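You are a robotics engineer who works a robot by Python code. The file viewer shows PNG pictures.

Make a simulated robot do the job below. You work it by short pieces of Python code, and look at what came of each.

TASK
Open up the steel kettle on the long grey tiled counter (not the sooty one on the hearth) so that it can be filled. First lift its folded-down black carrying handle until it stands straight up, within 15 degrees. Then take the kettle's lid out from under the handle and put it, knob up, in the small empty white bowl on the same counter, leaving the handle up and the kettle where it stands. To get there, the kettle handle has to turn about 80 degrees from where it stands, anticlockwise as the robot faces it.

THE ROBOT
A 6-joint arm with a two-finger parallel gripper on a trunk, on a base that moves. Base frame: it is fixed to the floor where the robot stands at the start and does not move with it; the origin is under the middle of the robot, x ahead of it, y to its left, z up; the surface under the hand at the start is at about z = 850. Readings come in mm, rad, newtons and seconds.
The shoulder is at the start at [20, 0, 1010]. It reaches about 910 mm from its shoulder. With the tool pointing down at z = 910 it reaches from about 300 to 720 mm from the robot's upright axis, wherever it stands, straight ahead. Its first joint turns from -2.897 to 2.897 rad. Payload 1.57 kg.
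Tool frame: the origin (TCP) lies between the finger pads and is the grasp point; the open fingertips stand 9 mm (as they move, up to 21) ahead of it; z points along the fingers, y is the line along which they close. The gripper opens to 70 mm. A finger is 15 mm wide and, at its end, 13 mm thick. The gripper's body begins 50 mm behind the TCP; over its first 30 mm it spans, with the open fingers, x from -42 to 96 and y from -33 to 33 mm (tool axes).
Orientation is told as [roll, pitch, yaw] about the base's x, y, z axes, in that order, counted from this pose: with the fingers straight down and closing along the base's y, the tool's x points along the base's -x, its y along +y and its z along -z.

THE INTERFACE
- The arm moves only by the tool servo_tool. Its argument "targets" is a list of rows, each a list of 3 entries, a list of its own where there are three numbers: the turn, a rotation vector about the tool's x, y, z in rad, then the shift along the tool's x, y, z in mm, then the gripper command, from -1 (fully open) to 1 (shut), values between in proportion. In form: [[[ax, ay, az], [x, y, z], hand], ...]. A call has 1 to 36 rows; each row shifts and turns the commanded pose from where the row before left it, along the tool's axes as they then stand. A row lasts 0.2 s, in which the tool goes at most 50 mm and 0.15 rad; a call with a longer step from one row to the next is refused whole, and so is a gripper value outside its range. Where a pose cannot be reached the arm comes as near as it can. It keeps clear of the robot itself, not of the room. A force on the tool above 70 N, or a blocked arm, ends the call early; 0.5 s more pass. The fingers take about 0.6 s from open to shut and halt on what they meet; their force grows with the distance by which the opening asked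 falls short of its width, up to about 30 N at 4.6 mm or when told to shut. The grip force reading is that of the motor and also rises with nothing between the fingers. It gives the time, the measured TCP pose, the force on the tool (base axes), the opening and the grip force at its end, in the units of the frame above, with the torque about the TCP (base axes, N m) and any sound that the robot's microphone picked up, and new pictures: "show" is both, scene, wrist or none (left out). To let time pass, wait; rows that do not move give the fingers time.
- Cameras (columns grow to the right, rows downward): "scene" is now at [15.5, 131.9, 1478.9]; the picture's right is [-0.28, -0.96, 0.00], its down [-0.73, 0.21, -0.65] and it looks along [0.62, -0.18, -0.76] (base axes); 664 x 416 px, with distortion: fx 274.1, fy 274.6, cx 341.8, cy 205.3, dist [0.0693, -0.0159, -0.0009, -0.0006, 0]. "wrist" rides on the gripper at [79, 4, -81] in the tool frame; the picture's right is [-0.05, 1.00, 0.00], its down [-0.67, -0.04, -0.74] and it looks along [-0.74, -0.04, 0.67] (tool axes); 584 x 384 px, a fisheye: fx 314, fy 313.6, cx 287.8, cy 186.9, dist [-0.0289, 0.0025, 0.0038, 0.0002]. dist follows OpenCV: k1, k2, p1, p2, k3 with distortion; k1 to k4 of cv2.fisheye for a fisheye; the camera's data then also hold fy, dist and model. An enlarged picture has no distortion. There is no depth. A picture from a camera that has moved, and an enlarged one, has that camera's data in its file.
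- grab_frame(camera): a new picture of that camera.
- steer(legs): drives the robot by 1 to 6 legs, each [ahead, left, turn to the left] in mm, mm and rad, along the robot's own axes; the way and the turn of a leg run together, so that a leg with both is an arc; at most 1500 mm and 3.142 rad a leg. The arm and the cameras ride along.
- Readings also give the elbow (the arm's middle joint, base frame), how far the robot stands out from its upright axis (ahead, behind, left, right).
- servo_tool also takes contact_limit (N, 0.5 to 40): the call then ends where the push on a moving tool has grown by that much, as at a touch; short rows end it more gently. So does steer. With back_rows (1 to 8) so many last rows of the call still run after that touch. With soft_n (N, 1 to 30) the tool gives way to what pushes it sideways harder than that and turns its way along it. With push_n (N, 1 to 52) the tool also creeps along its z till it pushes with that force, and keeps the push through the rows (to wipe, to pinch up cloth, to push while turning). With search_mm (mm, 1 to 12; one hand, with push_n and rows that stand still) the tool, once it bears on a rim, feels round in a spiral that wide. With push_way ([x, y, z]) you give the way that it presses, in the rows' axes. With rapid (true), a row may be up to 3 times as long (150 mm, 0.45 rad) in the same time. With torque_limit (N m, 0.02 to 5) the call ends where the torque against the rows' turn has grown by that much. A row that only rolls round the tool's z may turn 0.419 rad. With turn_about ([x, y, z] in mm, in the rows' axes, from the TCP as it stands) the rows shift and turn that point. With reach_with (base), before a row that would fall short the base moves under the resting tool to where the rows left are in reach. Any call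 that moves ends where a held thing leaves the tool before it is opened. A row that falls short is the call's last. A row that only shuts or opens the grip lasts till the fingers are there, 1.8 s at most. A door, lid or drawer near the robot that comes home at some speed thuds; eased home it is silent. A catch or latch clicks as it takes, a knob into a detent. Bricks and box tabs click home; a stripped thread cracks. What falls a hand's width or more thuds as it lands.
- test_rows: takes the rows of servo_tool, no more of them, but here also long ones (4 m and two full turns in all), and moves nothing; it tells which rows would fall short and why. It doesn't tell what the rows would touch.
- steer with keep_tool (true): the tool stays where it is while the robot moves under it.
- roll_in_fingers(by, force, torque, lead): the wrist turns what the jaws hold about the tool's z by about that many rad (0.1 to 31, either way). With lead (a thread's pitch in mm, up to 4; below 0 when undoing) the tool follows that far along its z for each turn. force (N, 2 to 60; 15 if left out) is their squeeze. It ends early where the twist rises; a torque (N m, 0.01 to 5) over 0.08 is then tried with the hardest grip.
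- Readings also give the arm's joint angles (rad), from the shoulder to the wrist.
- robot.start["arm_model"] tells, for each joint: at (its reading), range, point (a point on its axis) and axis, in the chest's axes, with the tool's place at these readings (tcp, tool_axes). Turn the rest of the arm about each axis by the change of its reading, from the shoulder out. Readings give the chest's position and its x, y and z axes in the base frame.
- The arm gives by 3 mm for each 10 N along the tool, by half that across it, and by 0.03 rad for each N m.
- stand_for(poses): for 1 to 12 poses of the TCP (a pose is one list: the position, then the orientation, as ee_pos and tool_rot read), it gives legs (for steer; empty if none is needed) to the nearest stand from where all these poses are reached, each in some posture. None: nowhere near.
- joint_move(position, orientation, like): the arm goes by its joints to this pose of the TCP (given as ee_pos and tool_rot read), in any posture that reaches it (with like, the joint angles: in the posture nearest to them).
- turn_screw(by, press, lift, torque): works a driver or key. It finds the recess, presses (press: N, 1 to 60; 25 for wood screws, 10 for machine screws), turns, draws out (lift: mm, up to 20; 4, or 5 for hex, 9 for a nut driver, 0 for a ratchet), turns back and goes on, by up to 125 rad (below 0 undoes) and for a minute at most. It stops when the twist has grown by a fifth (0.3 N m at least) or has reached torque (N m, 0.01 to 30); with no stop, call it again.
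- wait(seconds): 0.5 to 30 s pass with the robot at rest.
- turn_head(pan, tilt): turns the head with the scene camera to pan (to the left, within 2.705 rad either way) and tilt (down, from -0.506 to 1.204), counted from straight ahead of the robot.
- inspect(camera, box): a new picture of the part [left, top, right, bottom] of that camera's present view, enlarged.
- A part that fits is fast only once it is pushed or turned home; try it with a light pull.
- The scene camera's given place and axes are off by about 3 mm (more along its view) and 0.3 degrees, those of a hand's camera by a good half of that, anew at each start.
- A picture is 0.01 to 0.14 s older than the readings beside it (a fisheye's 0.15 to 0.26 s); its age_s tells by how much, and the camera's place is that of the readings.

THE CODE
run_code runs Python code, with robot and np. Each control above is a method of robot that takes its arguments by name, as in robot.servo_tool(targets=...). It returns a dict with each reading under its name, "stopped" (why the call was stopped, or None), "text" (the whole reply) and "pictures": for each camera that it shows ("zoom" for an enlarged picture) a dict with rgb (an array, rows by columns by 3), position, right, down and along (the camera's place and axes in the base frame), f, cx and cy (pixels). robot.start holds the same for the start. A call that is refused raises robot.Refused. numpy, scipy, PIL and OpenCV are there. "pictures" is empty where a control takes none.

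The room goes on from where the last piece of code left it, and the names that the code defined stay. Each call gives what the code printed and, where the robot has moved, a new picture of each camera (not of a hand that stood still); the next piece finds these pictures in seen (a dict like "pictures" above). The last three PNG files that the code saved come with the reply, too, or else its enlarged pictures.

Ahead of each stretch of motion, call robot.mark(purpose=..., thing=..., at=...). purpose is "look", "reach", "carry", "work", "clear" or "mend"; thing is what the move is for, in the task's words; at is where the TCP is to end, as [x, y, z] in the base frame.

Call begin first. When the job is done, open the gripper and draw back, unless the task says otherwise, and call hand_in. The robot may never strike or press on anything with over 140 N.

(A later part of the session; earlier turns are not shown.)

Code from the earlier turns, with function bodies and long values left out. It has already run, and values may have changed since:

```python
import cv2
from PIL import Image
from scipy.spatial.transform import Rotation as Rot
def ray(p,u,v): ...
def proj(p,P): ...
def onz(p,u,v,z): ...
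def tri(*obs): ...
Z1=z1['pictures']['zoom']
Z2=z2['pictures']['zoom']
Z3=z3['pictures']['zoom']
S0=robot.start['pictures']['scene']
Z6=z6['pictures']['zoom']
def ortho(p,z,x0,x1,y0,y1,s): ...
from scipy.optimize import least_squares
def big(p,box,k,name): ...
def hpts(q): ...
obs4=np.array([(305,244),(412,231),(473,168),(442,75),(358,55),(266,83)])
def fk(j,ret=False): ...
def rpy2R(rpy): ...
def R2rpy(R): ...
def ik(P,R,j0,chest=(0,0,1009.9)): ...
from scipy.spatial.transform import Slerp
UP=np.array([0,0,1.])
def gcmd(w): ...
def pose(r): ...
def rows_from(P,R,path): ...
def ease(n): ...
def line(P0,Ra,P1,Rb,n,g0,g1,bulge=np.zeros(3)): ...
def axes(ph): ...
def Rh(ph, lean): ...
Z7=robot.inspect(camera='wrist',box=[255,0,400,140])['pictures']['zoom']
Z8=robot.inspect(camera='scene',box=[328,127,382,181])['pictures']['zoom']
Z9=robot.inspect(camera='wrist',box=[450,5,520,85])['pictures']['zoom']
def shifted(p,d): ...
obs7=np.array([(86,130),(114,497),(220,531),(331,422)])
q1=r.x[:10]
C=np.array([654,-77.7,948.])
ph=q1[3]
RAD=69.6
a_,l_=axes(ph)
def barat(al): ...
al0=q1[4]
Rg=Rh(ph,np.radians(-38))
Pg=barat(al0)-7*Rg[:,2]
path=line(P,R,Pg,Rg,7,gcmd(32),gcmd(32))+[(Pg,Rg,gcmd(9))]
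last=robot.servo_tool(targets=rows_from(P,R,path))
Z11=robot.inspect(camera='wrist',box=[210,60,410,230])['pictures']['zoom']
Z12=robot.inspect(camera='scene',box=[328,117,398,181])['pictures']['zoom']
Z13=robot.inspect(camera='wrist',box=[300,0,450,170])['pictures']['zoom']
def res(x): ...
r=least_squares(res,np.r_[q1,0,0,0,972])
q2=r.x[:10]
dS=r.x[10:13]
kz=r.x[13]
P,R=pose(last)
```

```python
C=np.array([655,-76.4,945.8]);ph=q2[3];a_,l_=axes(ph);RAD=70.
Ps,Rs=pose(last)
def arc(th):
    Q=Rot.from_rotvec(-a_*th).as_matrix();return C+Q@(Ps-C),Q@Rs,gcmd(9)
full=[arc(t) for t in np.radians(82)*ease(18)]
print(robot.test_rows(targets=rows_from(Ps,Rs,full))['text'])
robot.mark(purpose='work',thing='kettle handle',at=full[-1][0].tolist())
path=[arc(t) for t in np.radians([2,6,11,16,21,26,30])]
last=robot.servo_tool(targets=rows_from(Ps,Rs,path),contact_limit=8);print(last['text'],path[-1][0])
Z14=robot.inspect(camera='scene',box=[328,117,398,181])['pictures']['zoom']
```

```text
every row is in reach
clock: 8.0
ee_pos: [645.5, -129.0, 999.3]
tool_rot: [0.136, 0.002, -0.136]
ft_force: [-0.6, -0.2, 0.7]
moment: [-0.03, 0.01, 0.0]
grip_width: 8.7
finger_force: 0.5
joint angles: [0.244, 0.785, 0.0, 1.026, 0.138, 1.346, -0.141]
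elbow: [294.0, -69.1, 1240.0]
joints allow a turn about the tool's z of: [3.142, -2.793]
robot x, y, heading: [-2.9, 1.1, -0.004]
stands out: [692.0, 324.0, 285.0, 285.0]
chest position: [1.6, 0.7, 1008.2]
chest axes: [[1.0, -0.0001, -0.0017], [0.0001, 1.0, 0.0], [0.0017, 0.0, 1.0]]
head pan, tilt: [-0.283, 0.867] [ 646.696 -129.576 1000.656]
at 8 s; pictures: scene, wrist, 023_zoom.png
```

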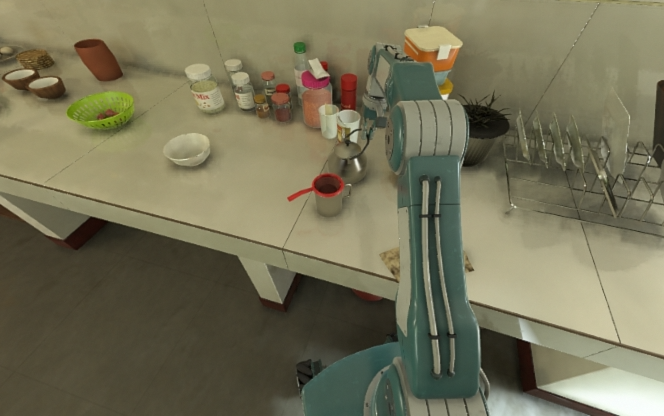

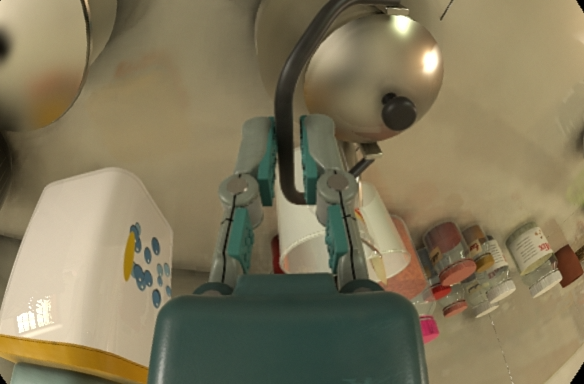

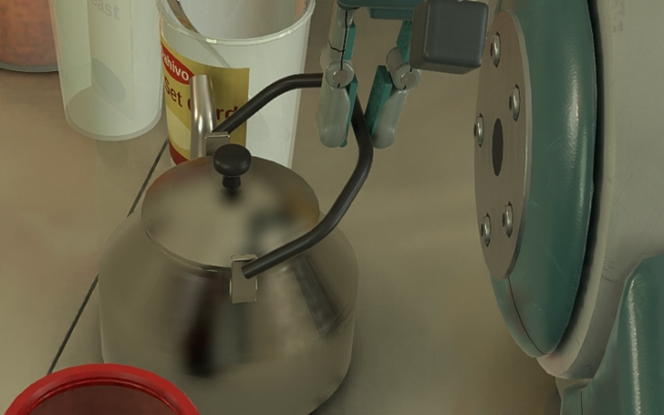

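```python
Z15=robot.inspect(camera='wrist',box=[250,0,460,215])['pictures']['zoom']
Z16=robot.inspect(camera='scene',box=[326,125,382,187])['pictures']['zoom']
qq=q2.copy();qq[4]=np.radians(38)
print(proj(Z15,hpts(qq)),proj(Z15,[[q2[0],q2[1],kz]]));print(proj(shifted(Z16,dS),hpts(qq)),proj(shifted(Z16,dS),[[q2[0],q2[1],kz]]))
big(Z15,(0,0,584,584),2,'a.png');big(Z16,(130,0,500,415),3,'b.png')
```

```text
[[342.496  38.563]
 [205.044  49.624]
 [ 70.715 301.831]
 [ 92.87  548.733]
 [175.49  546.06 ]
 [264.296 453.937]] [[330.532 352.201]]
[[315.812 224.83 ]
 [393.082 182.181]
 [437.971 104.084]
 [410.163  23.329]
 [346.303  28.899]
 [280.361  86.905]] [[298.468 111.194]]
at 8 s; pictures: a.png, b.png
```

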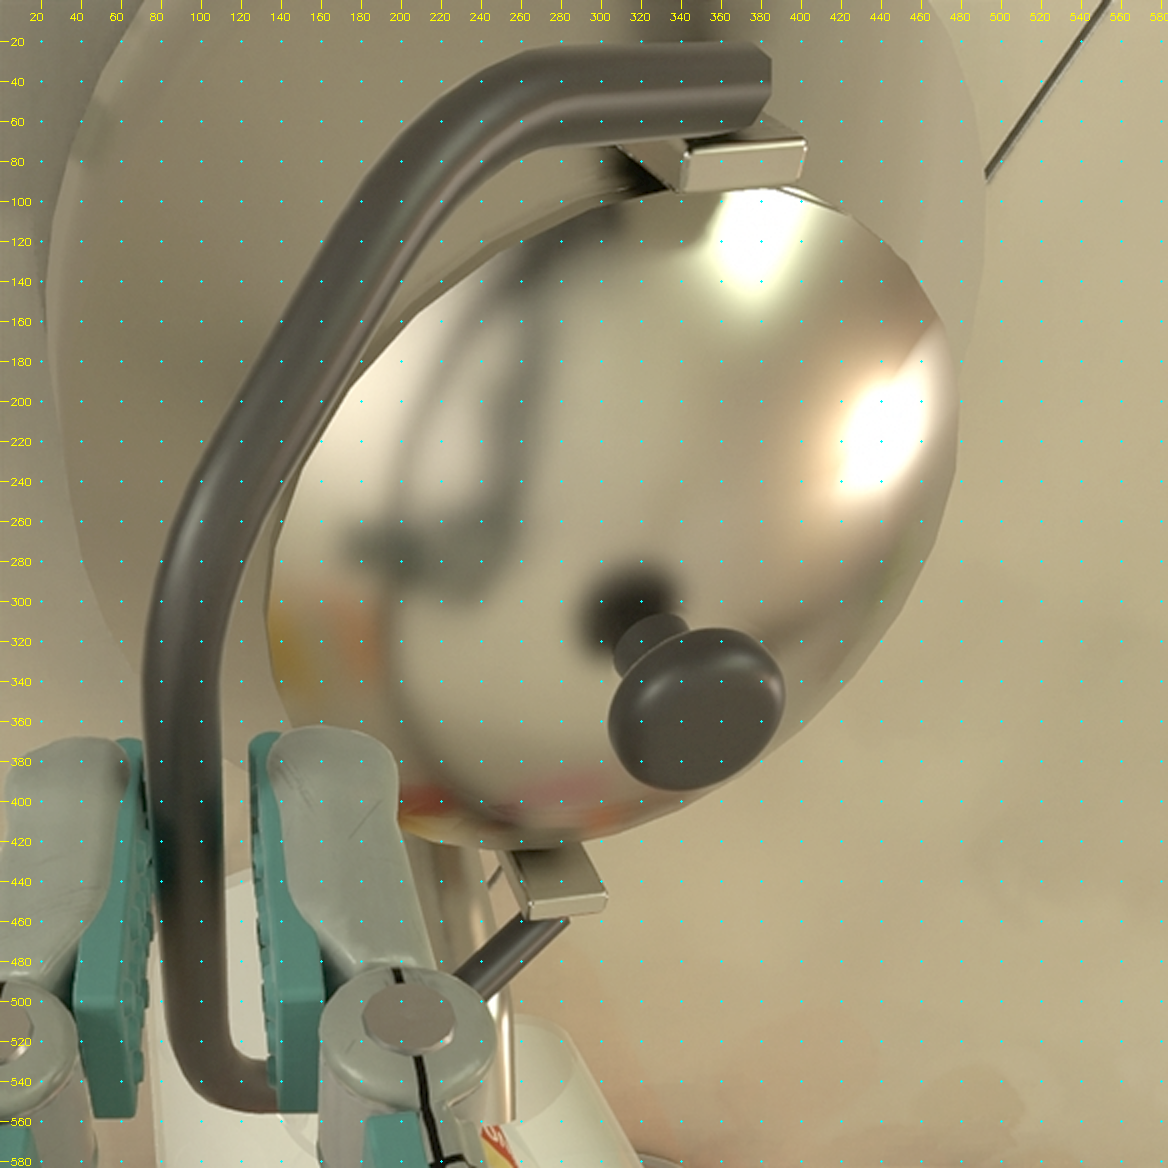

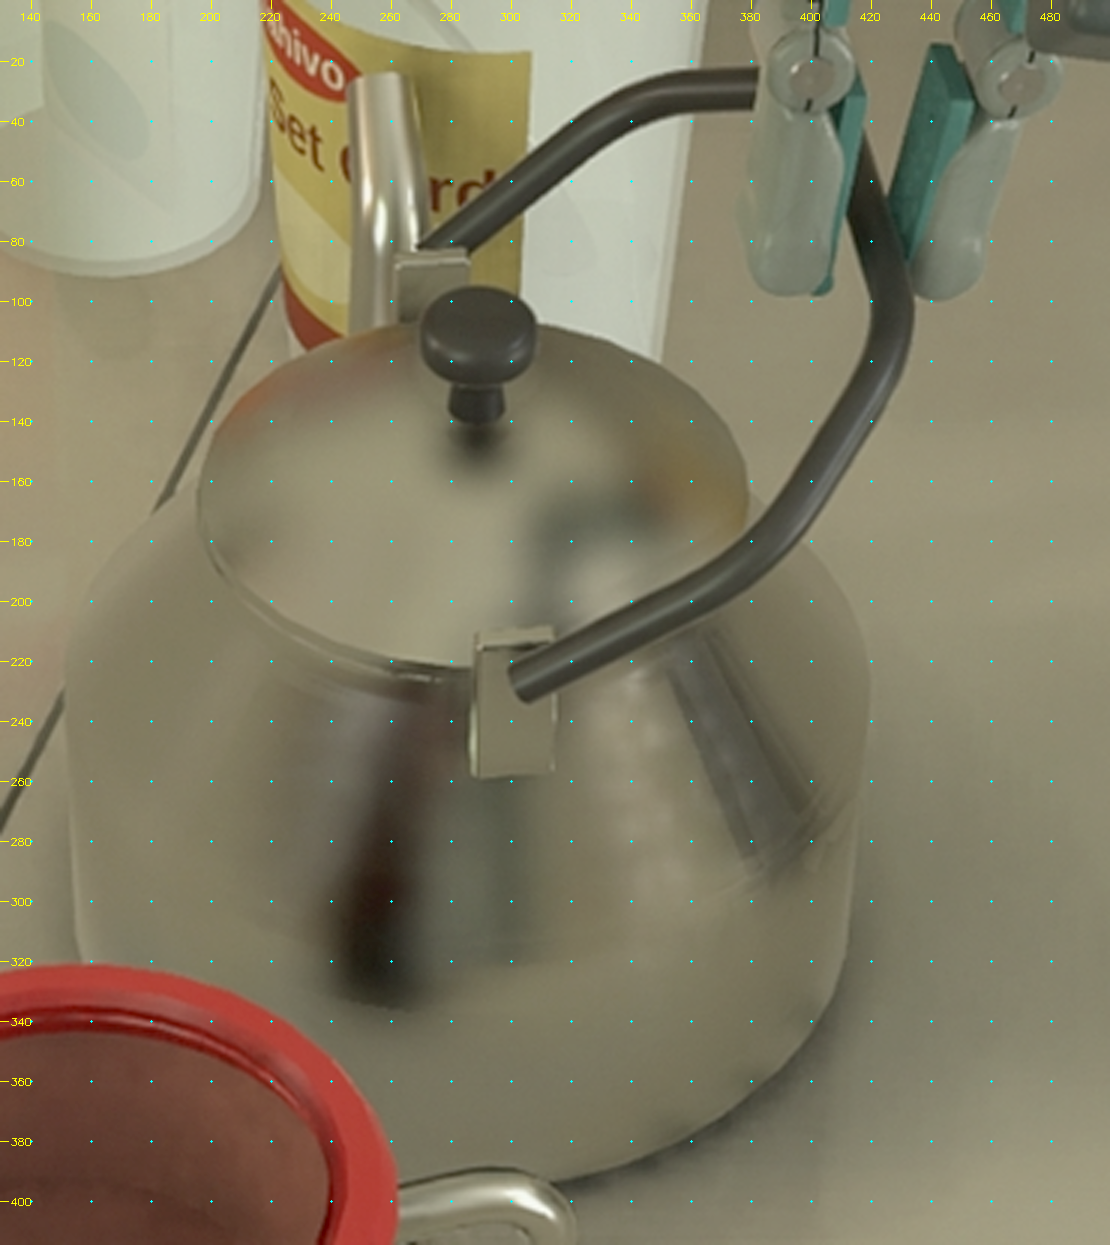

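```python
def res(x):
    q=q2.copy();q[:5]=x[:5];P=hpts(q);a,l=axes(q[3]);K=np.array([q[0],q[1],kz+q[2]-q2[2]])+l*x[5]
    S=shifted(Z16,dS)
    return np.r_[(proj(S,P[[0,1,2,4,5]])-[(302,227),(384,184),(429,106),(340,30),(272,86)]).ravel()/1.5,(proj(S,K)-(289,111)).ravel(),(proj(Z15,K)-(347,353)).ravel()/2,
      (proj(Z15,P[[0,2,3,5]])-[(376,42),(87,300),(101,545),(277,452)]).ravel()/np.array([3,3,3,12,4,6,3,3])]
r=least_squares(res,np.r_[q2[:4],.66,0]);print(r.x,r.fun,np.degrees(r.x[3:5]));q3=q2.copy();q3[:5]=r.x[:5]
P,R=pose(last);print('bar in tool',R.T@(hpts(q3)[2:4].mean(0)-P))
A=cv2.cvtColor(Z12['rgb'],cv2.COLOR_RGB2GRAY);B=cv2.cvtColor(Z14['rgb'],cv2.COLOR_RGB2GRAY)
Z17=robot.inspect(camera='scene',box=[310,115,400,195])['pictures']['zoom']
A=cv2.cvtColor(Z1['rgb'],cv2.COLOR_RGB2GRAY);B=cv2.cvtColor(Z17['rgb'],cv2.COLOR_RGB2GRAY)
Image.fromarray(cv2.resize(np.dstack([A,B,B])[50:400,150:480],None,fx=3,fy=3,interpolation=cv2.INTER_CUBIC)).save('a.png')
print(robot.wait(seconds=1)['text'])
```

```text
[656.453 -71.381 946.525  -0.152   0.624  -0.732] [ 1.089 -1.759 -0.909  0.305  0.628  1.615 -0.091  0.538 -0.127  0.124
  0.583 -0.569  0.646  0.253 -1.669 -0.44   1.358 -0.608  0.585 -0.734
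  0.191  0.875] [-8.696 35.765]
bar in tool [-2.167  0.119 11.955]
clock: 9.0
ee_pos: [645.4, -129.2, 999.2]
tool_rot: [0.136, 0.002, -0.136]
ft_force: [0.3, 1.2, -0.1]
mean force: [0.01, -0.07, -0.17]
moment: [-0.01, 0.0, 0.0]
grip_width: 8.7
finger_force: 0.0
joint angles: [0.246, 0.785, 0.0, 1.026, 0.14, 1.347, -0.143]
elbow: [295.6, -68.8, 1238.5]
robot x, y, heading: [-2.9, 1.1, -0.004]
stands out: [692.0, 324.0, 285.0, 285.0]
chest position: [1.7, 0.8, 1008.2]
chest axes: [[1.0, 0.0, -0.0017], [0.0, 1.0, -0.0001], [0.0017, 0.0001, 1.0]]
head pan, tilt: [-0.283, 0.867]
at 9 s; pictures: scene, wrist, a.png
```

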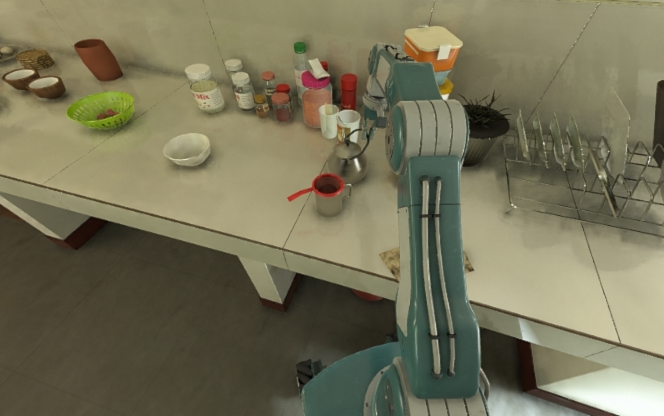

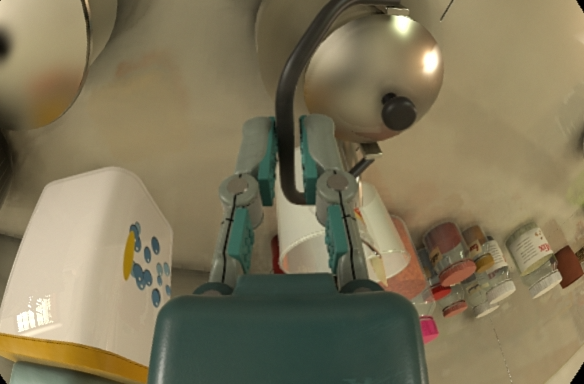

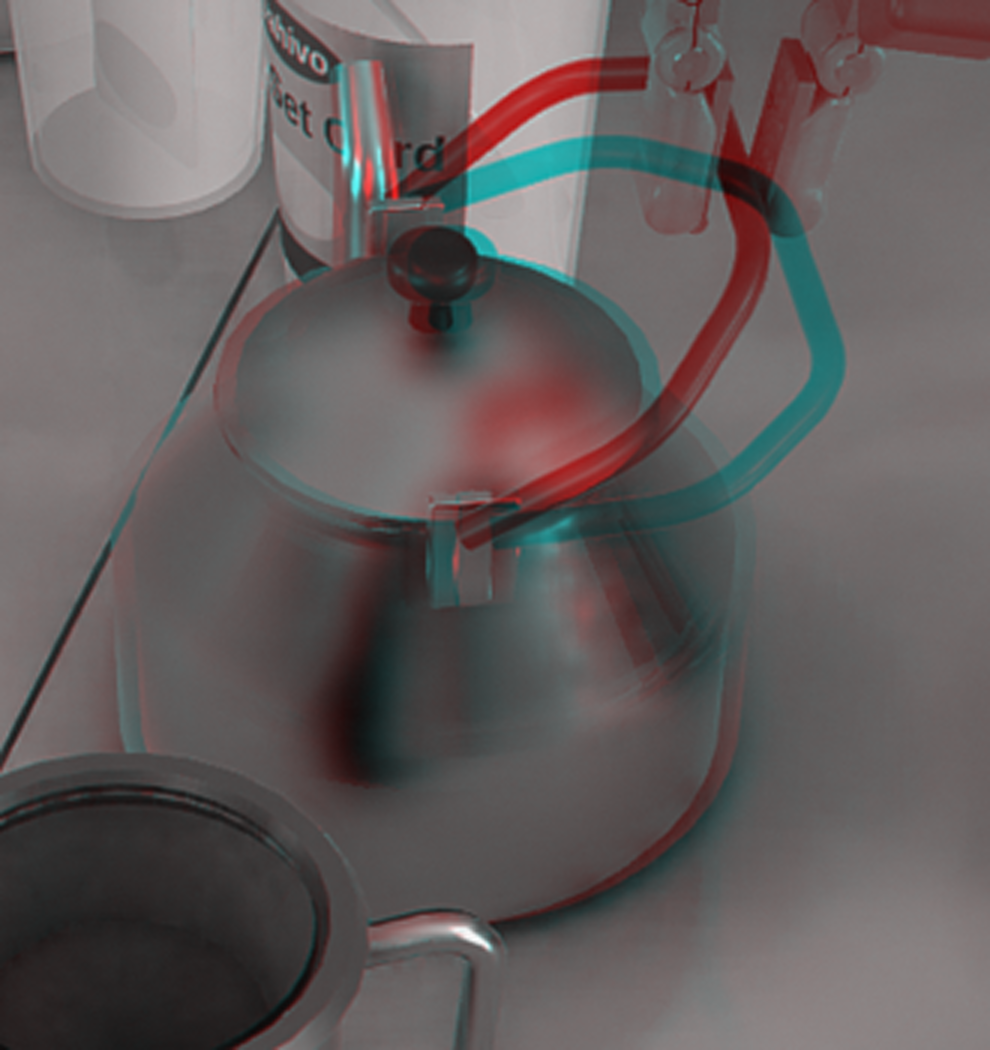

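```python
ph=q3[3];a_,l_=axes(ph);C=np.array([656.3,-72.3,946.2])
Ps,Rs=pose(last);b=np.array([0,-1.2,11.5]);alA=np.radians(36.3)
path=[]
for s in ease(12):
    Rn=Rot.from_rotvec(-a_*np.radians(20)*s**2).as_matrix()@Rs
    al=alA+(np.radians(90.5)-alA)*s
    path.append((Ps+barat(al)-barat(alA)-(Rn-Rs)@b+UP*1.0*min(1,3*s),Rn,gcmd(9)))
robot.mark(purpose='work',thing='kettle handle',at=path[-1][0].tolist())
last=robot.servo_tool(targets=rows_from(Ps,Rs,path),contact_limit=8);print(last['text'],path[-1][0])
Z18=robot.inspect(camera='scene',box=[320,110,390,187])['pictures']['zoom']
Z19=robot.inspect(camera='wrist',box=[170,0,390,215])['pictures']['zoom']
```

```text
clock: 13.0
ee_pos: [655.9, -69.2, 1029.3]
tool_rot: [-0.211, 0.002, -0.139]
ft_force: [0.7, 0.4, -0.3]
moment: [0.0, -0.05, 0.0]
grip_width: 8.7
finger_force: 0.0
joint angles: [0.049, 0.778, 0.0, 0.962, -0.213, 1.424, 0.124]
elbow: [301.9, -12.8, 1241.8]
joints allow a turn about the tool's z of: [2.793, -3.142]
robot x, y, heading: [-2.9, 1.1, -0.004]
stands out: [703.0, 324.0, 285.0, 285.0]
chest position: [1.6, 0.9, 1009.1]
chest axes: [[1.0, 0.0, -0.0018], [0.0, 1.0, -0.0005], [0.0018, 0.0005, 1.0]]
head pan, tilt: [-0.283, 0.867] [ 654.723  -68.701 1028.286]
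at 13 s; pictures: scene, wrist, 031_zoom.png, 032_zoom.png
```

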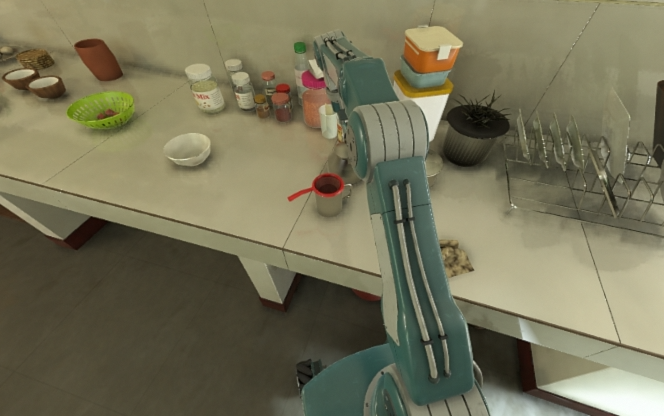

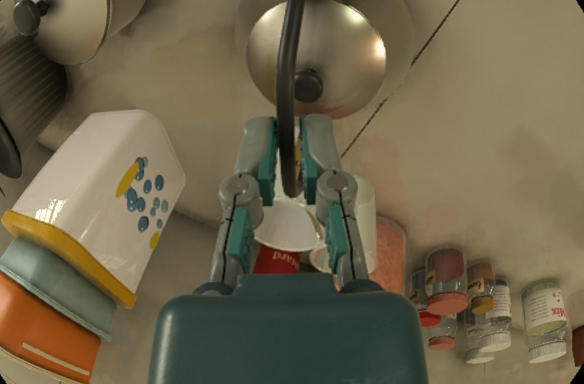

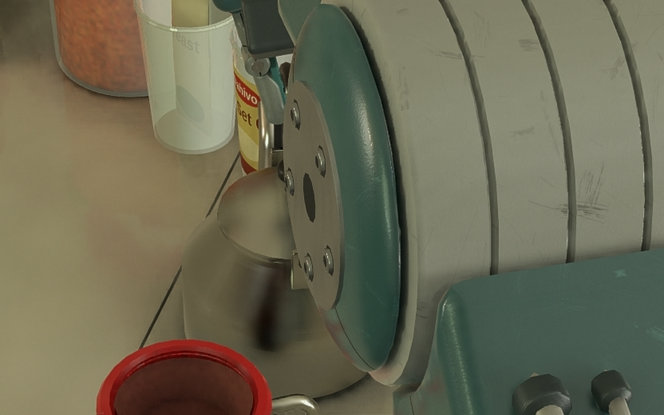

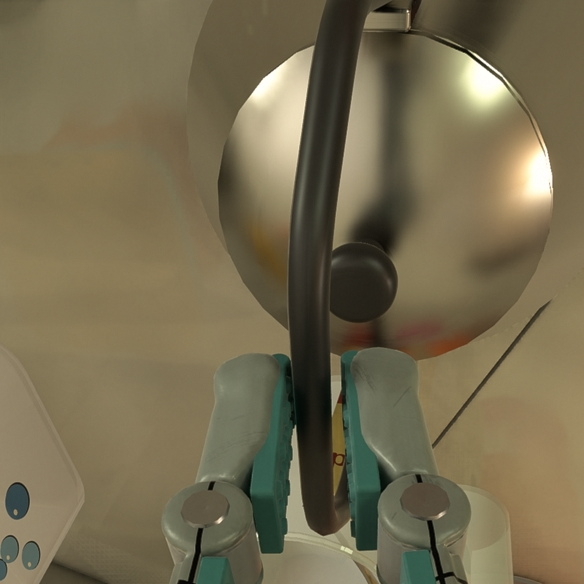

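```python
def circ(c,r,n=72):
    t=np.linspace(0,2*np.pi,n,endpoint=False);return np.array(c)+r*np.c_[np.cos(t),np.sin(t),0*t]
def cres(p,pts,c,r): return np.array([np.linalg.norm(onz(p,u,v,c[2])[:2]-c[:2])-r for u,v in pts])
print('knob',onz(Z19,358,282,kz))
def res(x):
    q=q3.copy();q[[0,1,3,4]]=x;P=hpts(q);K=np.array([q[0],q[1],kz])
    return np.r_[(proj(Z19,K)-(358,282)).ravel()/2,(proj(Z19,P[[2,3]])-[(309,250),(320,525)]).ravel()/np.array([2,15,2,8]),(q[3]-q3[3])*50]
r=least_squares(res,[656,-72,-.15,1.57]);print(r.x,r.fun,np.degrees(r.x[2:]));q4=q3.copy();q4[[0,1,3,4]]=r.x
# lid rim from the views before the kettle slid
rim8=[(178,168),(388,176),(275,239),(200,208),(240,232),(350,220),(220,119),(350,124)]
rim7=[(171,250),(178,300),(200,355),(265,395),(186,135),(207,75),(240,5)]
rim13=[(61,425),(70,355),(104,262),(135,210),(180,155)]
def res(x): return np.r_[cres(shifted(Z8,dS),rim8,x[:3],x[3]),cres(Z7,rim7,x[:3],x[3]),cres(Z13,rim13,x[:3],x[3])]
r=least_squares(res,[655,-76,942,41]);print('lid',r.x,r.fun)
b2=[(178,215),(200,252),(262,268),(330,260),(400,228),(443,165),(420,125),(360,110),(290,119),(220,152)]
b9=[(382,154),(394,175),(172,501),(163,485),(300,230),(225,335),(340,305),(250,440)]
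b6=[(300,482),(434,441),(320,491),(400,433),(350,448),(385,479)]
def res(x): return np.r_[cres(shifted(Z2,dS),b2,x[:3],x[3]),cres(Z9,b9,x[:3],x[3])*.6,cres(Z6,b6,x[:3],x[3])*.4]
r=least_squares(res,[855,410,905,68]);print('bowl',r.x,r.fun);bw=r.x
im=Z9['rgb'].copy();im2=Z2['rgb'].copy()
for z,rr in ((bw[2],bw[3]),(850,30),(875,60)):
    for u,v in proj(Z9,circ([bw[0],bw[1],z],rr)): cv2.circle(im,(int(u),int(v)),1,(255,0,0),-1)
    for u,v in proj(shifted(Z2,dS),circ([bw[0],bw[1],z],rr)): cv2.circle(im2,(int(u),int(v)),1,(255,0,0),-1)
Image.fromarray(im).save('a.png');Image.fromarray(im2).save('b.png')
```

```text
knob [655.79  -72.96  969.355]
[655.691 -72.924  -0.159   1.577] [ 0.017 -0.216 -0.103  0.842  0.129  0.232 -0.374] [-9.124 90.329]
lid [655.536 -75.86  940.986  41.179] [ 0.604  0.27   0.424 -1.15  -0.074 -1.8    0.519 -0.505 -0.574 -0.797
 -0.533  0.229 -0.38  -0.164  0.992  0.877  0.806  0.724  0.432  0.1  ]
bowl [850.821 407.961 907.707  69.043] [-0.35  -0.558 -0.508  0.336  0.244 -0.998 -0.184  0.514  1.213  0.792
  0.045  1.115 -0.851  0.174 -2.512  0.141 -0.087 -0.346  0.651 -0.531
 -1.395  4.03   1.638 -2.17 ]
at 13 s; pictures: a.png, b.png
```

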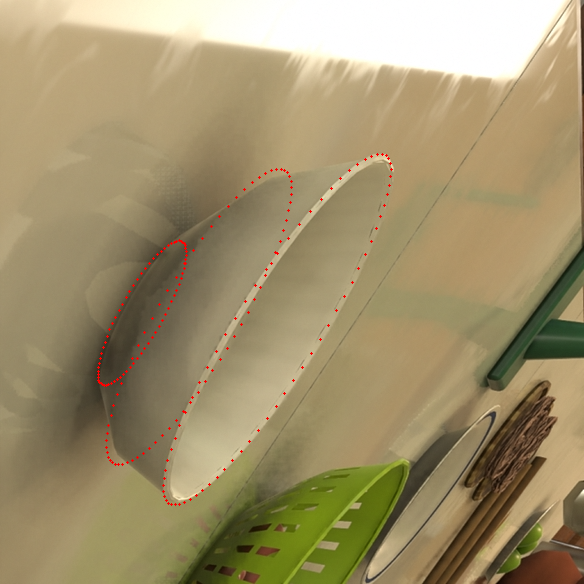

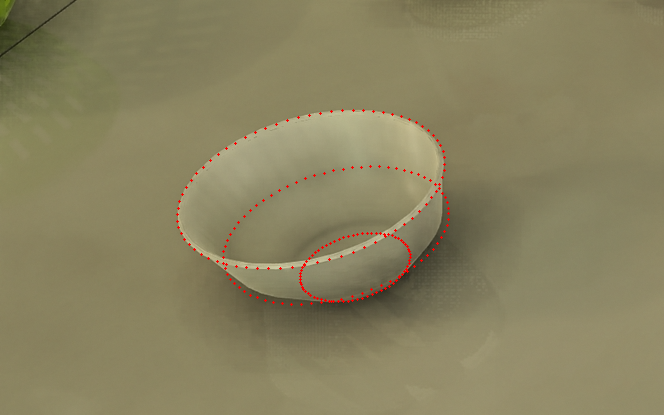

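```python
ph=np.radians(-8.9);a_,l_=axes(ph)
def Rk(ph,lean):
    a,l=axes(ph);z=-UP*np.cos(lean)-l*np.sin(lean);y=-a
    return np.array([np.cross(y,z),y,z]).T
K=np.array([655.7,-73.6,969.]);RK=Rk(ph,np.radians(37));Ppre=K-RK[:,2]*66
H=hpts(q4);HP=np.vstack([np.linspace(H[i],H[i+1],25) for i in range(5)])
def boxd(X,lo,hi): return np.linalg.norm(np.maximum(0,np.maximum(np.array(lo)-X,X-np.array(hi))),axis=1).min()
def clear(P,R,w,pts):
    X=(pts-P)@R;Y=X.copy();Y[:,1]=abs(Y[:,1])
    return min(boxd(Y,[-8,w/2,-14],[8,w/2+15,21]),boxd(Y,[-11,w/2+2,-50],[11,max(w/2+24,33),-6]),boxd(X,[-42,-40,-100],[96,40,-50]))
Ps,Rs=pose(last)
from scipy.interpolate import CubicSpline
kn=[Ps,Ps-Rs[:,2]*22,K+l_*26+UP*91,K+l_*50+UP*76,Ppre]
cs=CubicSpline([0,.18,.45,.75,1],kn);sl=Slerp([0,1],Rot.from_matrix([Rs,RK]))
def ss(t): t=np.clip(t,0,1);return .5*(3*t*t-2*t**3)+.5*t
path=[(Ps,Rs,gcmd(34))]
for t in np.arange(1,19)/18:
    path.append((cs(t),sl(ss((t-.12)/.85)).as_matrix(),gcmd(34)))
print([round(clear(p,r,34,HP)-3,1) for p,r,g in path])
rows=rows_from(Ps,Rs,path);print(max(np.linalg.norm(r[0]) for r in rows));t=robot.test_rows(targets=rows)['text'];print(t)
print(ik(K-12*RK[:,2],RK,last['joint angles']))
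if min(clear(p,r,34,HP)-3 for p,r,g in path)>8 and 'every row' in t:
    robot.mark(purpose='reach',thing='kettle lid',at=Ppre.tolist())
    last=robot.servo_tool(targets=rows);print(last['text'],Ppre,R2rpy(RK))
```

```text
[np.float64(13.3), np.float64(13.6), np.float64(15.0), np.float64(17.9), np.float64(20.1), np.float64(21.7), np.float64(22.8), np.float64(23.6), np.float64(24.2), np.float64(24.9), np.float64(25.0), np.float64(25.6), np.float64(25.9), np.float64(25.8), np.float64(26.0), np.float64(26.1), np.float64(25.2), np.float64(22.7), np.float64(16.8)]
0.130641472452943
every row is in reach
(array([-0.071,  0.893,  0.   ,  1.002, -0.632,  1.445, -1.198]), np.float64(1.1368683772161603e-13))
clock: 17.7
ee_pos: [661.3, -33.0, 1021.3]
tool_rot: [0.003, 0.65, 1.415]
ft_force: [-0.2, 0.7, -0.3]
moment: [-0.01, 0.02, 0.0]
grip_width: 33.6
finger_force: 0.0
joint angles: [-0.12, 0.885, 0.0, 0.887, -0.621, 1.574, -1.23]
elbow: [318.2, 37.7, 1209.4]
joints allow a turn about the tool's z of: [4.189, -1.745]
robot x, y, heading: [-2.9, 1.1, -0.004]
stands out: [730.0, 324.0, 286.0, 285.0]
chest position: [1.7, 1.2, 1009.1]
chest axes: [[1.0, 0.0, -0.0018], [0.0, 1.0, -0.0009], [0.0018, 0.0009, 1.0]]
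head pan, tilt: [-0.283, 0.867] [ 661.845  -34.358 1021.71 ] [0.    0.646 1.415]
at 18 s; pictures: scene, wrist
```

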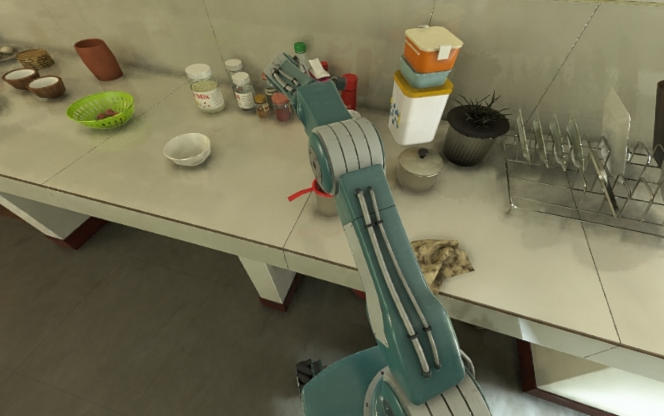

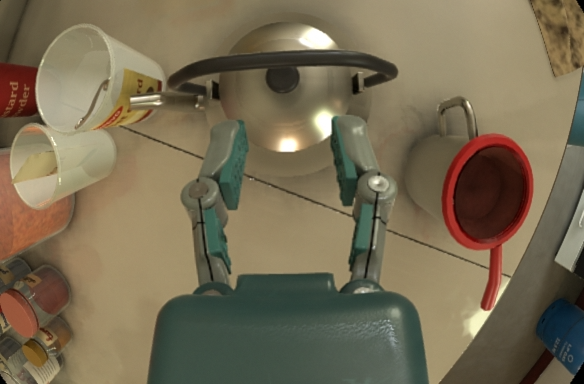

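```python
Z20=robot.inspect(camera='wrist',box=[160,10,410,170])['pictures']['zoom']
im=cv2.resize(Z20['rgb'],None,fx=2,fy=2,interpolation=cv2.INTER_CUBIC)
for u,v in proj(Z20,np.vstack([circ(K,8.7,24),circ([K[0],K[1],941],41.2),HP[::3]])): cv2.circle(im,(int(2*u+1),int(2*v+1)),2,(255,0,0),-1)
Image.fromarray(im).save('a.png');print(proj(Z20,K))
```

```text
[[295.45  297.926]]
at 18 s; pictures: a.png
```

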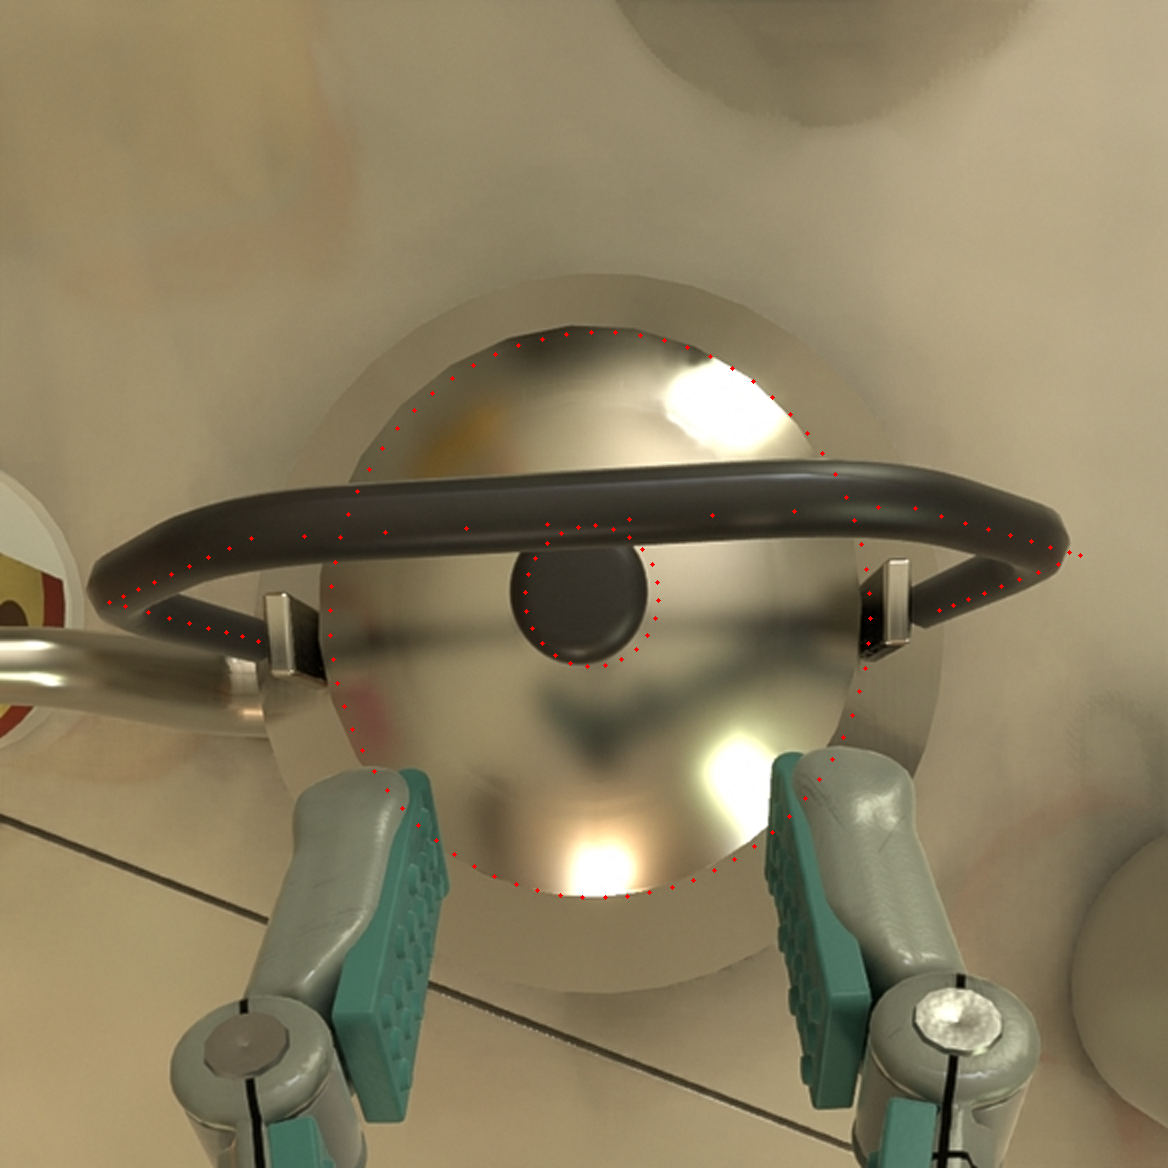

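```python
K=np.array([658.1,-73.4,969.2]);Pg=K-11.5*RK[:,2]
print(clear(Pg,RK,34,HP)-3)
P,R=pose(last)
robot.mark(purpose='reach',thing='kettle lid',at=Pg.tolist())
last=robot.servo_tool(targets=rows_from(P,R,line(P,R,Pg,RK,7,gcmd(34),gcmd(34))),contact_limit=6);print(last['text'],Pg)
if last['stopped'] is None:
    Z21=robot.inspect(camera='wrist',box=[190,70,390,250])['pictures']['zoom']
    last=robot.servo_tool(targets=[[[0,0,0],[0,0,0],gcmd(12.5)]]*2);print(last['text'])
    Z22=robot.inspect(camera='wrist',box=[190,70,390,250])['pictures']['zoom']
```

```text
3.6655489514666204
clock: 20.4
ee_pos: [658.5, -69.0, 976.3]
tool_rot: [0.002, 0.644, 1.415]
ft_force: [0.2, -0.1, 0.4]
moment: [0.03, -0.03, -0.02]
grip_width: 33.6
finger_force: 0.1
joint angles: [-0.066, 0.888, 0.0, 1.002, -0.628, 1.447, -1.203]
elbow: [324.5, 19.4, 1209.0]
joints allow a turn about the tool's z of: [4.189, -1.745]
robot x, y, heading: [-2.9, 1.1, -0.004]
stands out: [728.0, 324.0, 286.0, 285.0]
chest position: [1.7, 1.1, 1009.1]
chest axes: [[1.0, 0.0, -0.0019], [0.0, 1.0, -0.0008], [0.0019, 0.0008, 1.0]]
head pan, tilt: [-0.283, 0.867] [659.171 -66.562 978.384]
clock: 21.6
ee_pos: [658.8, -67.7, 977.6]
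tool_rot: [0.006, 0.646, 1.414]
ft_force: [0.9, -0.6, 3.2]
mean force: [0.32, -0.04, 0.63]
moment: [0.01, 0.0, 0.0]
grip_width: 17.4
finger_force: 23.1
joint angles: [-0.068, 0.888, 0.0, 1.0, -0.63, 1.45, -1.203]
elbow: [324.0, 21.0, 1208.3]
joints allow a turn about the tool's z of: [4.189, -1.745]
robot x, y, heading: [-2.9, 1.1, -0.004]
stands out: [728.0, 324.0, 286.0, 285.0]
chest position: [1.6, 1.1, 1009.1]
chest axes: [[1.0, 0.0, -0.0018], [0.0, 1.0, -0.0008], [0.0018, 0.0008, 1.0]]
head pan, tilt: [-0.283, 0.867]
at 22 s; pictures: scene, wrist, 039_zoom.png, 041_zoom.png
```

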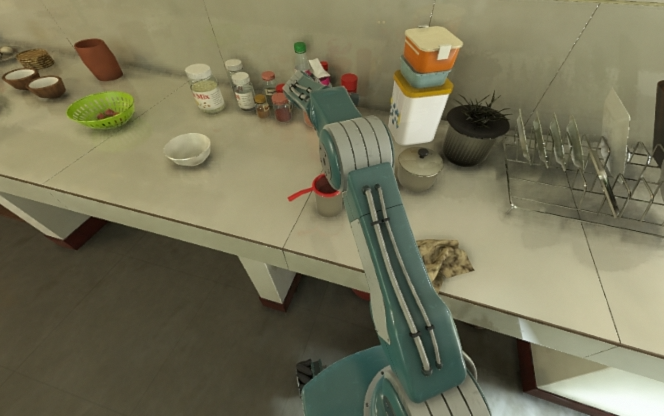

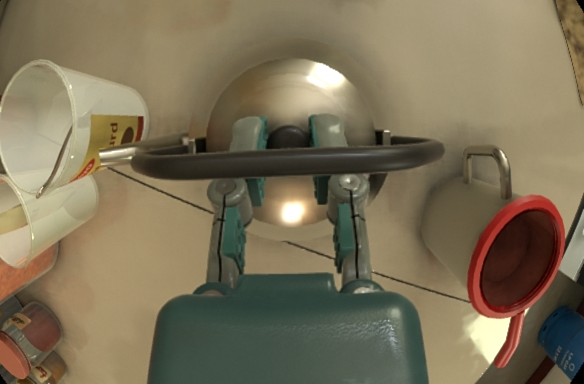

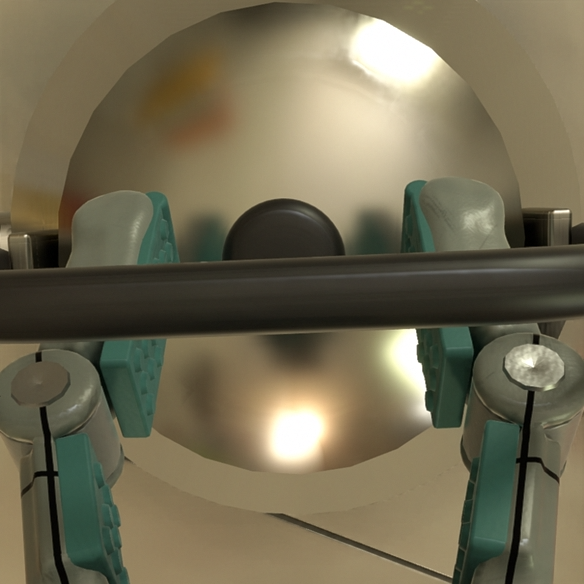

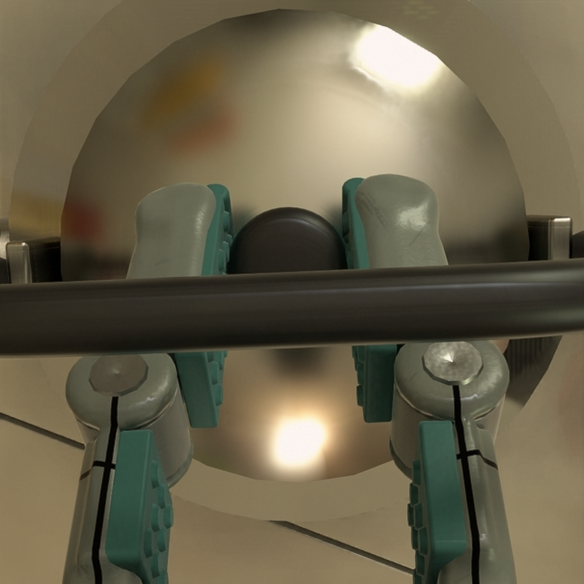

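```python
q5=q4.copy();q5[:2]=K[:2];q5[4]=np.radians(89.5)
H=hpts(q5);HP=np.vstack([np.linspace(H[i],H[i+1],25) for i in range(5)])
Ps,Rs=pose(last);Pgrasp,Rgrasp=Ps.copy(),Rs.copy();G=gcmd(12.5)
way=[(0,2),(0,6),(0,10),(0,14),(.7,17.5),(3,21),(8,25),(16,29),(28,33),(43,38),(59,44),(73,50),(83,54),(87,55)]
path=[(Ps+l_*d+UP*h,Rs,G) for d,h in way]
print([round(float(clear(p,r,17.4,HP)-3),1) for p,r,g in path])
rows=rows_from(Ps,Rs,path);t=robot.test_rows(targets=rows)['text'];print(t)
if 'every row' in t:
    robot.mark(purpose='carry',thing='kettle lid',at=path[-1][0].tolist())
    last=robot.servo_tool(targets=rows,contact_limit=7);print(last['text'],path[-1][0])
```

```text
[8.5, 6.6, 4.6, 2.6, 1.3, 1.5, 6.1, 12.8, 19.2, 29.9, 43.8, 57.3, 67.4, 71.4]
every row is in reach
clock: 26.9
ee_pos: [672.9, 17.9, 1032.3]
tool_rot: [0.006, 0.646, 1.416]
ft_force: [0.0, 0.1, -0.6]
moment: [0.01, 0.05, 0.0]
grip_width: 17.4
finger_force: 22.1
joint angles: [-0.192, 0.979, 0.0, 0.674, -0.606, 1.714, -1.239]
elbow: [338.1, 61.3, 1179.2]
joints allow a turn about the tool's z of: [4.189, -1.745]
robot x, y, heading: [-2.9, 1.1, -0.004]
stands out: [741.0, 325.0, 286.0, 285.0]
chest position: [1.9, 1.3, 1010.2]
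chest axes: [[1.0, 0.0, -0.0019], [0.0, 1.0, -0.0012], [0.0019, 0.0012, 1.0]]
head pan, tilt: [-0.283, 0.867] [ 672.26    18.253 1032.6  ]
at 27 s; pictures: scene, wrist
```

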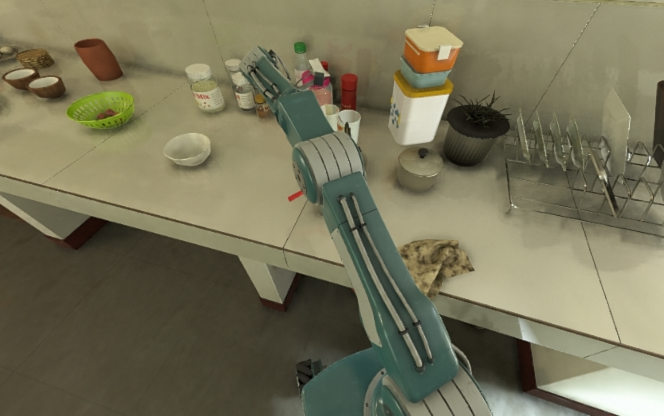

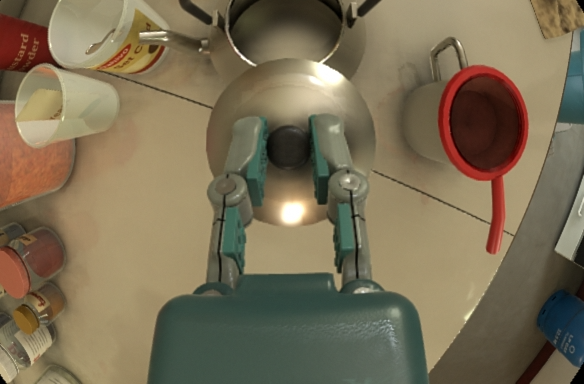

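```python
Z23=robot.inspect(camera='wrist',box=[170,0,400,130])['pictures']['zoom']
im=cv2.resize(Z23['rgb'],None,fx=1.5,fy=1.5,interpolation=cv2.INTER_CUBIC)
for u,v in proj(Z23,np.vstack([circ([K[0],K[1],939],41.2),HP[::3]])): cv2.circle(im,(int(1.5*u+1),int(1.5*v+1)),2,(255,0,0),-1)
Image.fromarray(im).save('a.png')
n_=np.array([.84,-.542,0]);t_=np.array([.542,.84,0])
for uv in [(260,303),(283,311)]:
    X=onz(S0,*uv,0);print('leg',X,X@n_,X@t_)
print('edge',onz(S0,283,250,850)@n_)
robot.mark(purpose='look',thing='floor on the way to the white bowl',at=list(last['ee_pos']))
last=robot.turn_head(pan=1.0,tilt=1.15);print(last['text'])
S2=last['pictures']['scene']
im=cv2.resize(S2['rgb'],None,fx=1.5,fy=1.5,interpolation=cv2.INTER_CUBIC)
cor=np.array([[325,285,0],[-325,285,0],[-325,-285,0],[325,-285,0],[325,285,0]],float)
out=np.vstack([np.linspace(cor[i],cor[i+1],30) for i in range(4)])
for u,v in proj(S2,out+[180,395,0]): cv2.circle(im,(int(1.5*u),int(1.5*v)),2,(255,255,0),-1)
Image.fromarray(im).save('b.png')
```

```text
leg [681.285 396.356   0.   ] 357.4544821587045 702.195251536059
leg [603.657 284.423   0.   ] 352.9143401995234 566.0972697483406
edge 260.2821955583162
clock: 28.8
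ee_pos: [672.9, 17.6, 1032.4]
tool_rot: [0.006, 0.646, 1.416]
ft_force: [-0.1, 1.2, -0.4]
moment: [0.0, 0.02, -0.02]
grip_width: 17.4
finger_force: 23.0
joint angles: [-0.192, 0.979, 0.0, 0.675, -0.606, 1.712, -1.239]
elbow: [337.2, 62.5, 1180.2]
robot x, y, heading: [-2.9, 1.1, -0.004]
stands out: [741.0, 325.0, 350.0, 285.0]
chest position: [1.9, 1.3, 1010.2]
chest axes: [[1.0, 0.0, -0.0019], [0.0, 1.0, -0.0012], [0.0019, 0.0012, 1.0]]
head pan, tilt: [0.998, 1.15]
at 29 s; pictures: scene, wrist, a.png, b.png
```

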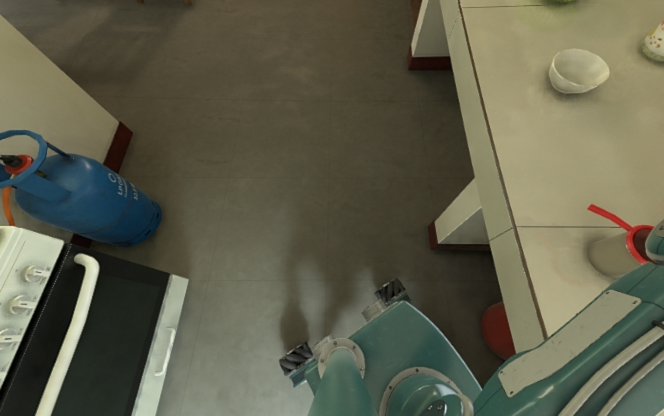

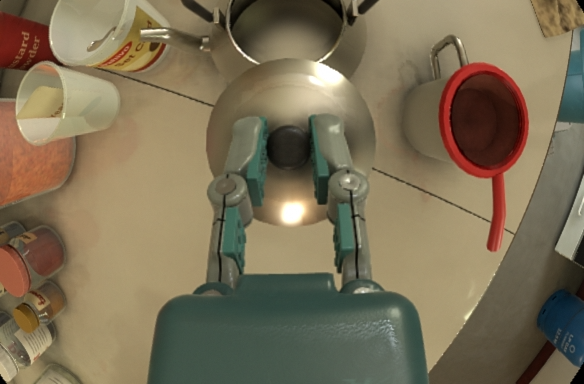

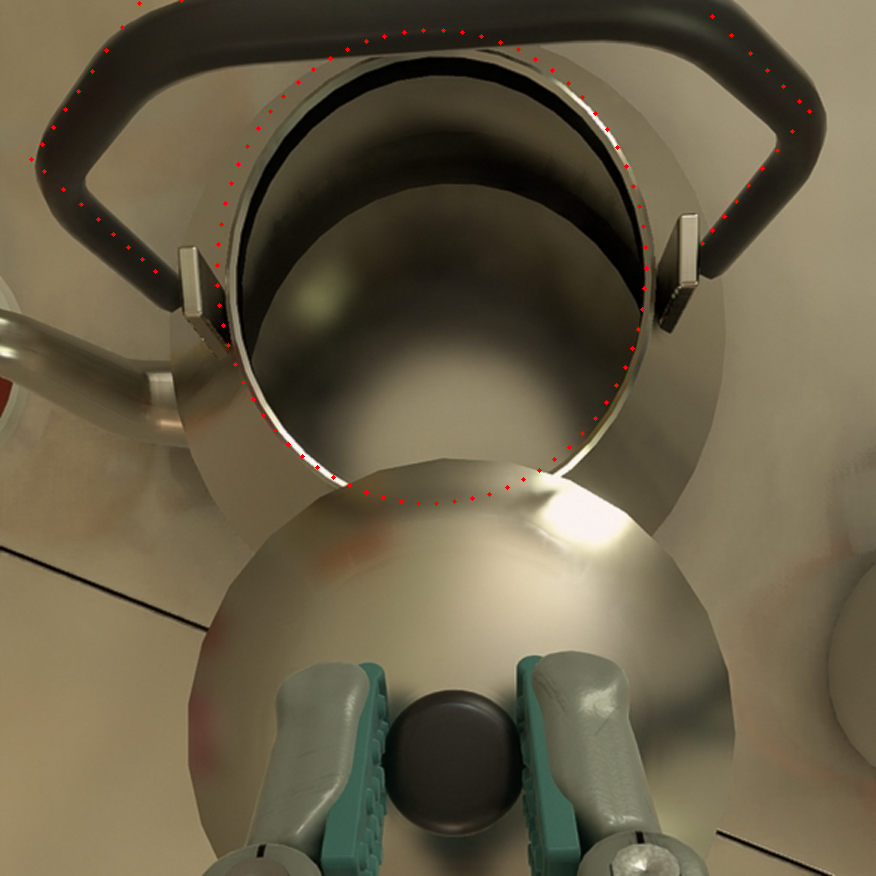

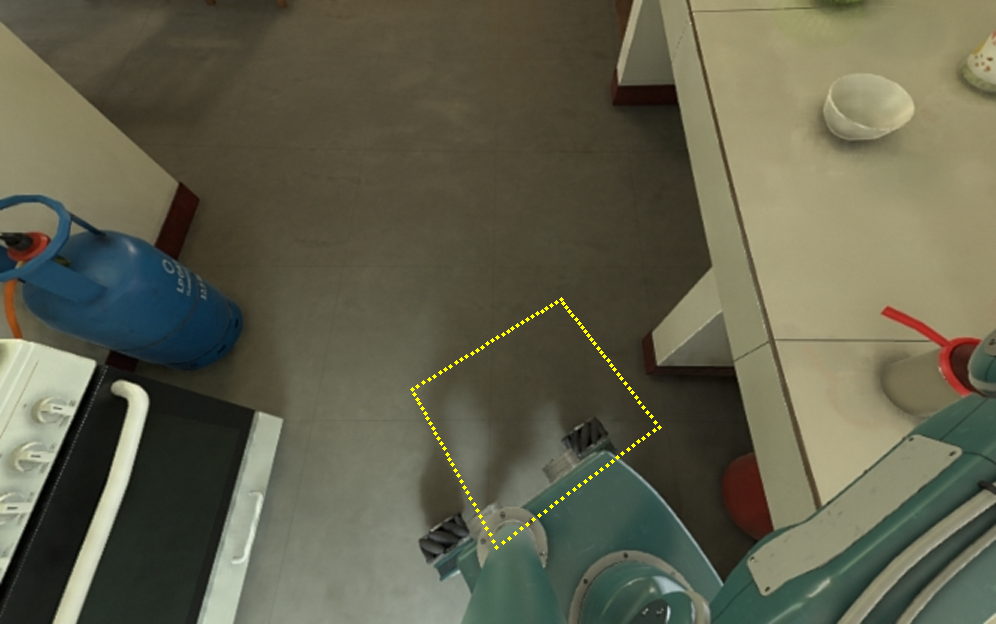

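```python
print(S2['position'])
P,R=pose(last);kt=Rgrasp.T@(K-Pgrasp);Kn=P+R@kt;d=bw[:2]-Kn[:2];print(kt,Kn,d)
robot.mark(purpose='carry',thing='kettle lid',at=[P[0]+d[0],P[1]+d[1],P[2]])
last=robot.steer(legs=[[float(d[0]),float(d[1]),0]]);print(last['text'])
```

```text
[ -24.9  205.7 1459.2]
[-0.474 -0.26  10.161] [ 672.211   11.899 1024.   ] [178.61  396.062]
clock: 31.5
ee_pos: [849.1, 414.6, 1032.7]
tool_rot: [0.005, 0.645, 1.419]
ft_force: [0.3, -0.4, -0.1]
moment: [0.0, 0.01, 0.0]
grip_width: 17.4
finger_force: 22.8
joint angles: [-0.187, 0.974, 0.0, 0.682, -0.602, 1.707, -1.241]
elbow: [514.4, 460.1, 1184.9]
robot x, y, heading: [174.7, 397.3, 0.004]
stands out: [741.0, 326.0, 351.0, 286.0]
chest position: [180.0, 399.4, 1007.4]
chest axes: [[1.0, 0.0047, -0.0019], [-0.0047, 1.0, -0.0018], [0.0019, 0.0018, 1.0]]
head pan, tilt: [0.998, 1.15]
at 32 s; pictures: scene, wrist
```

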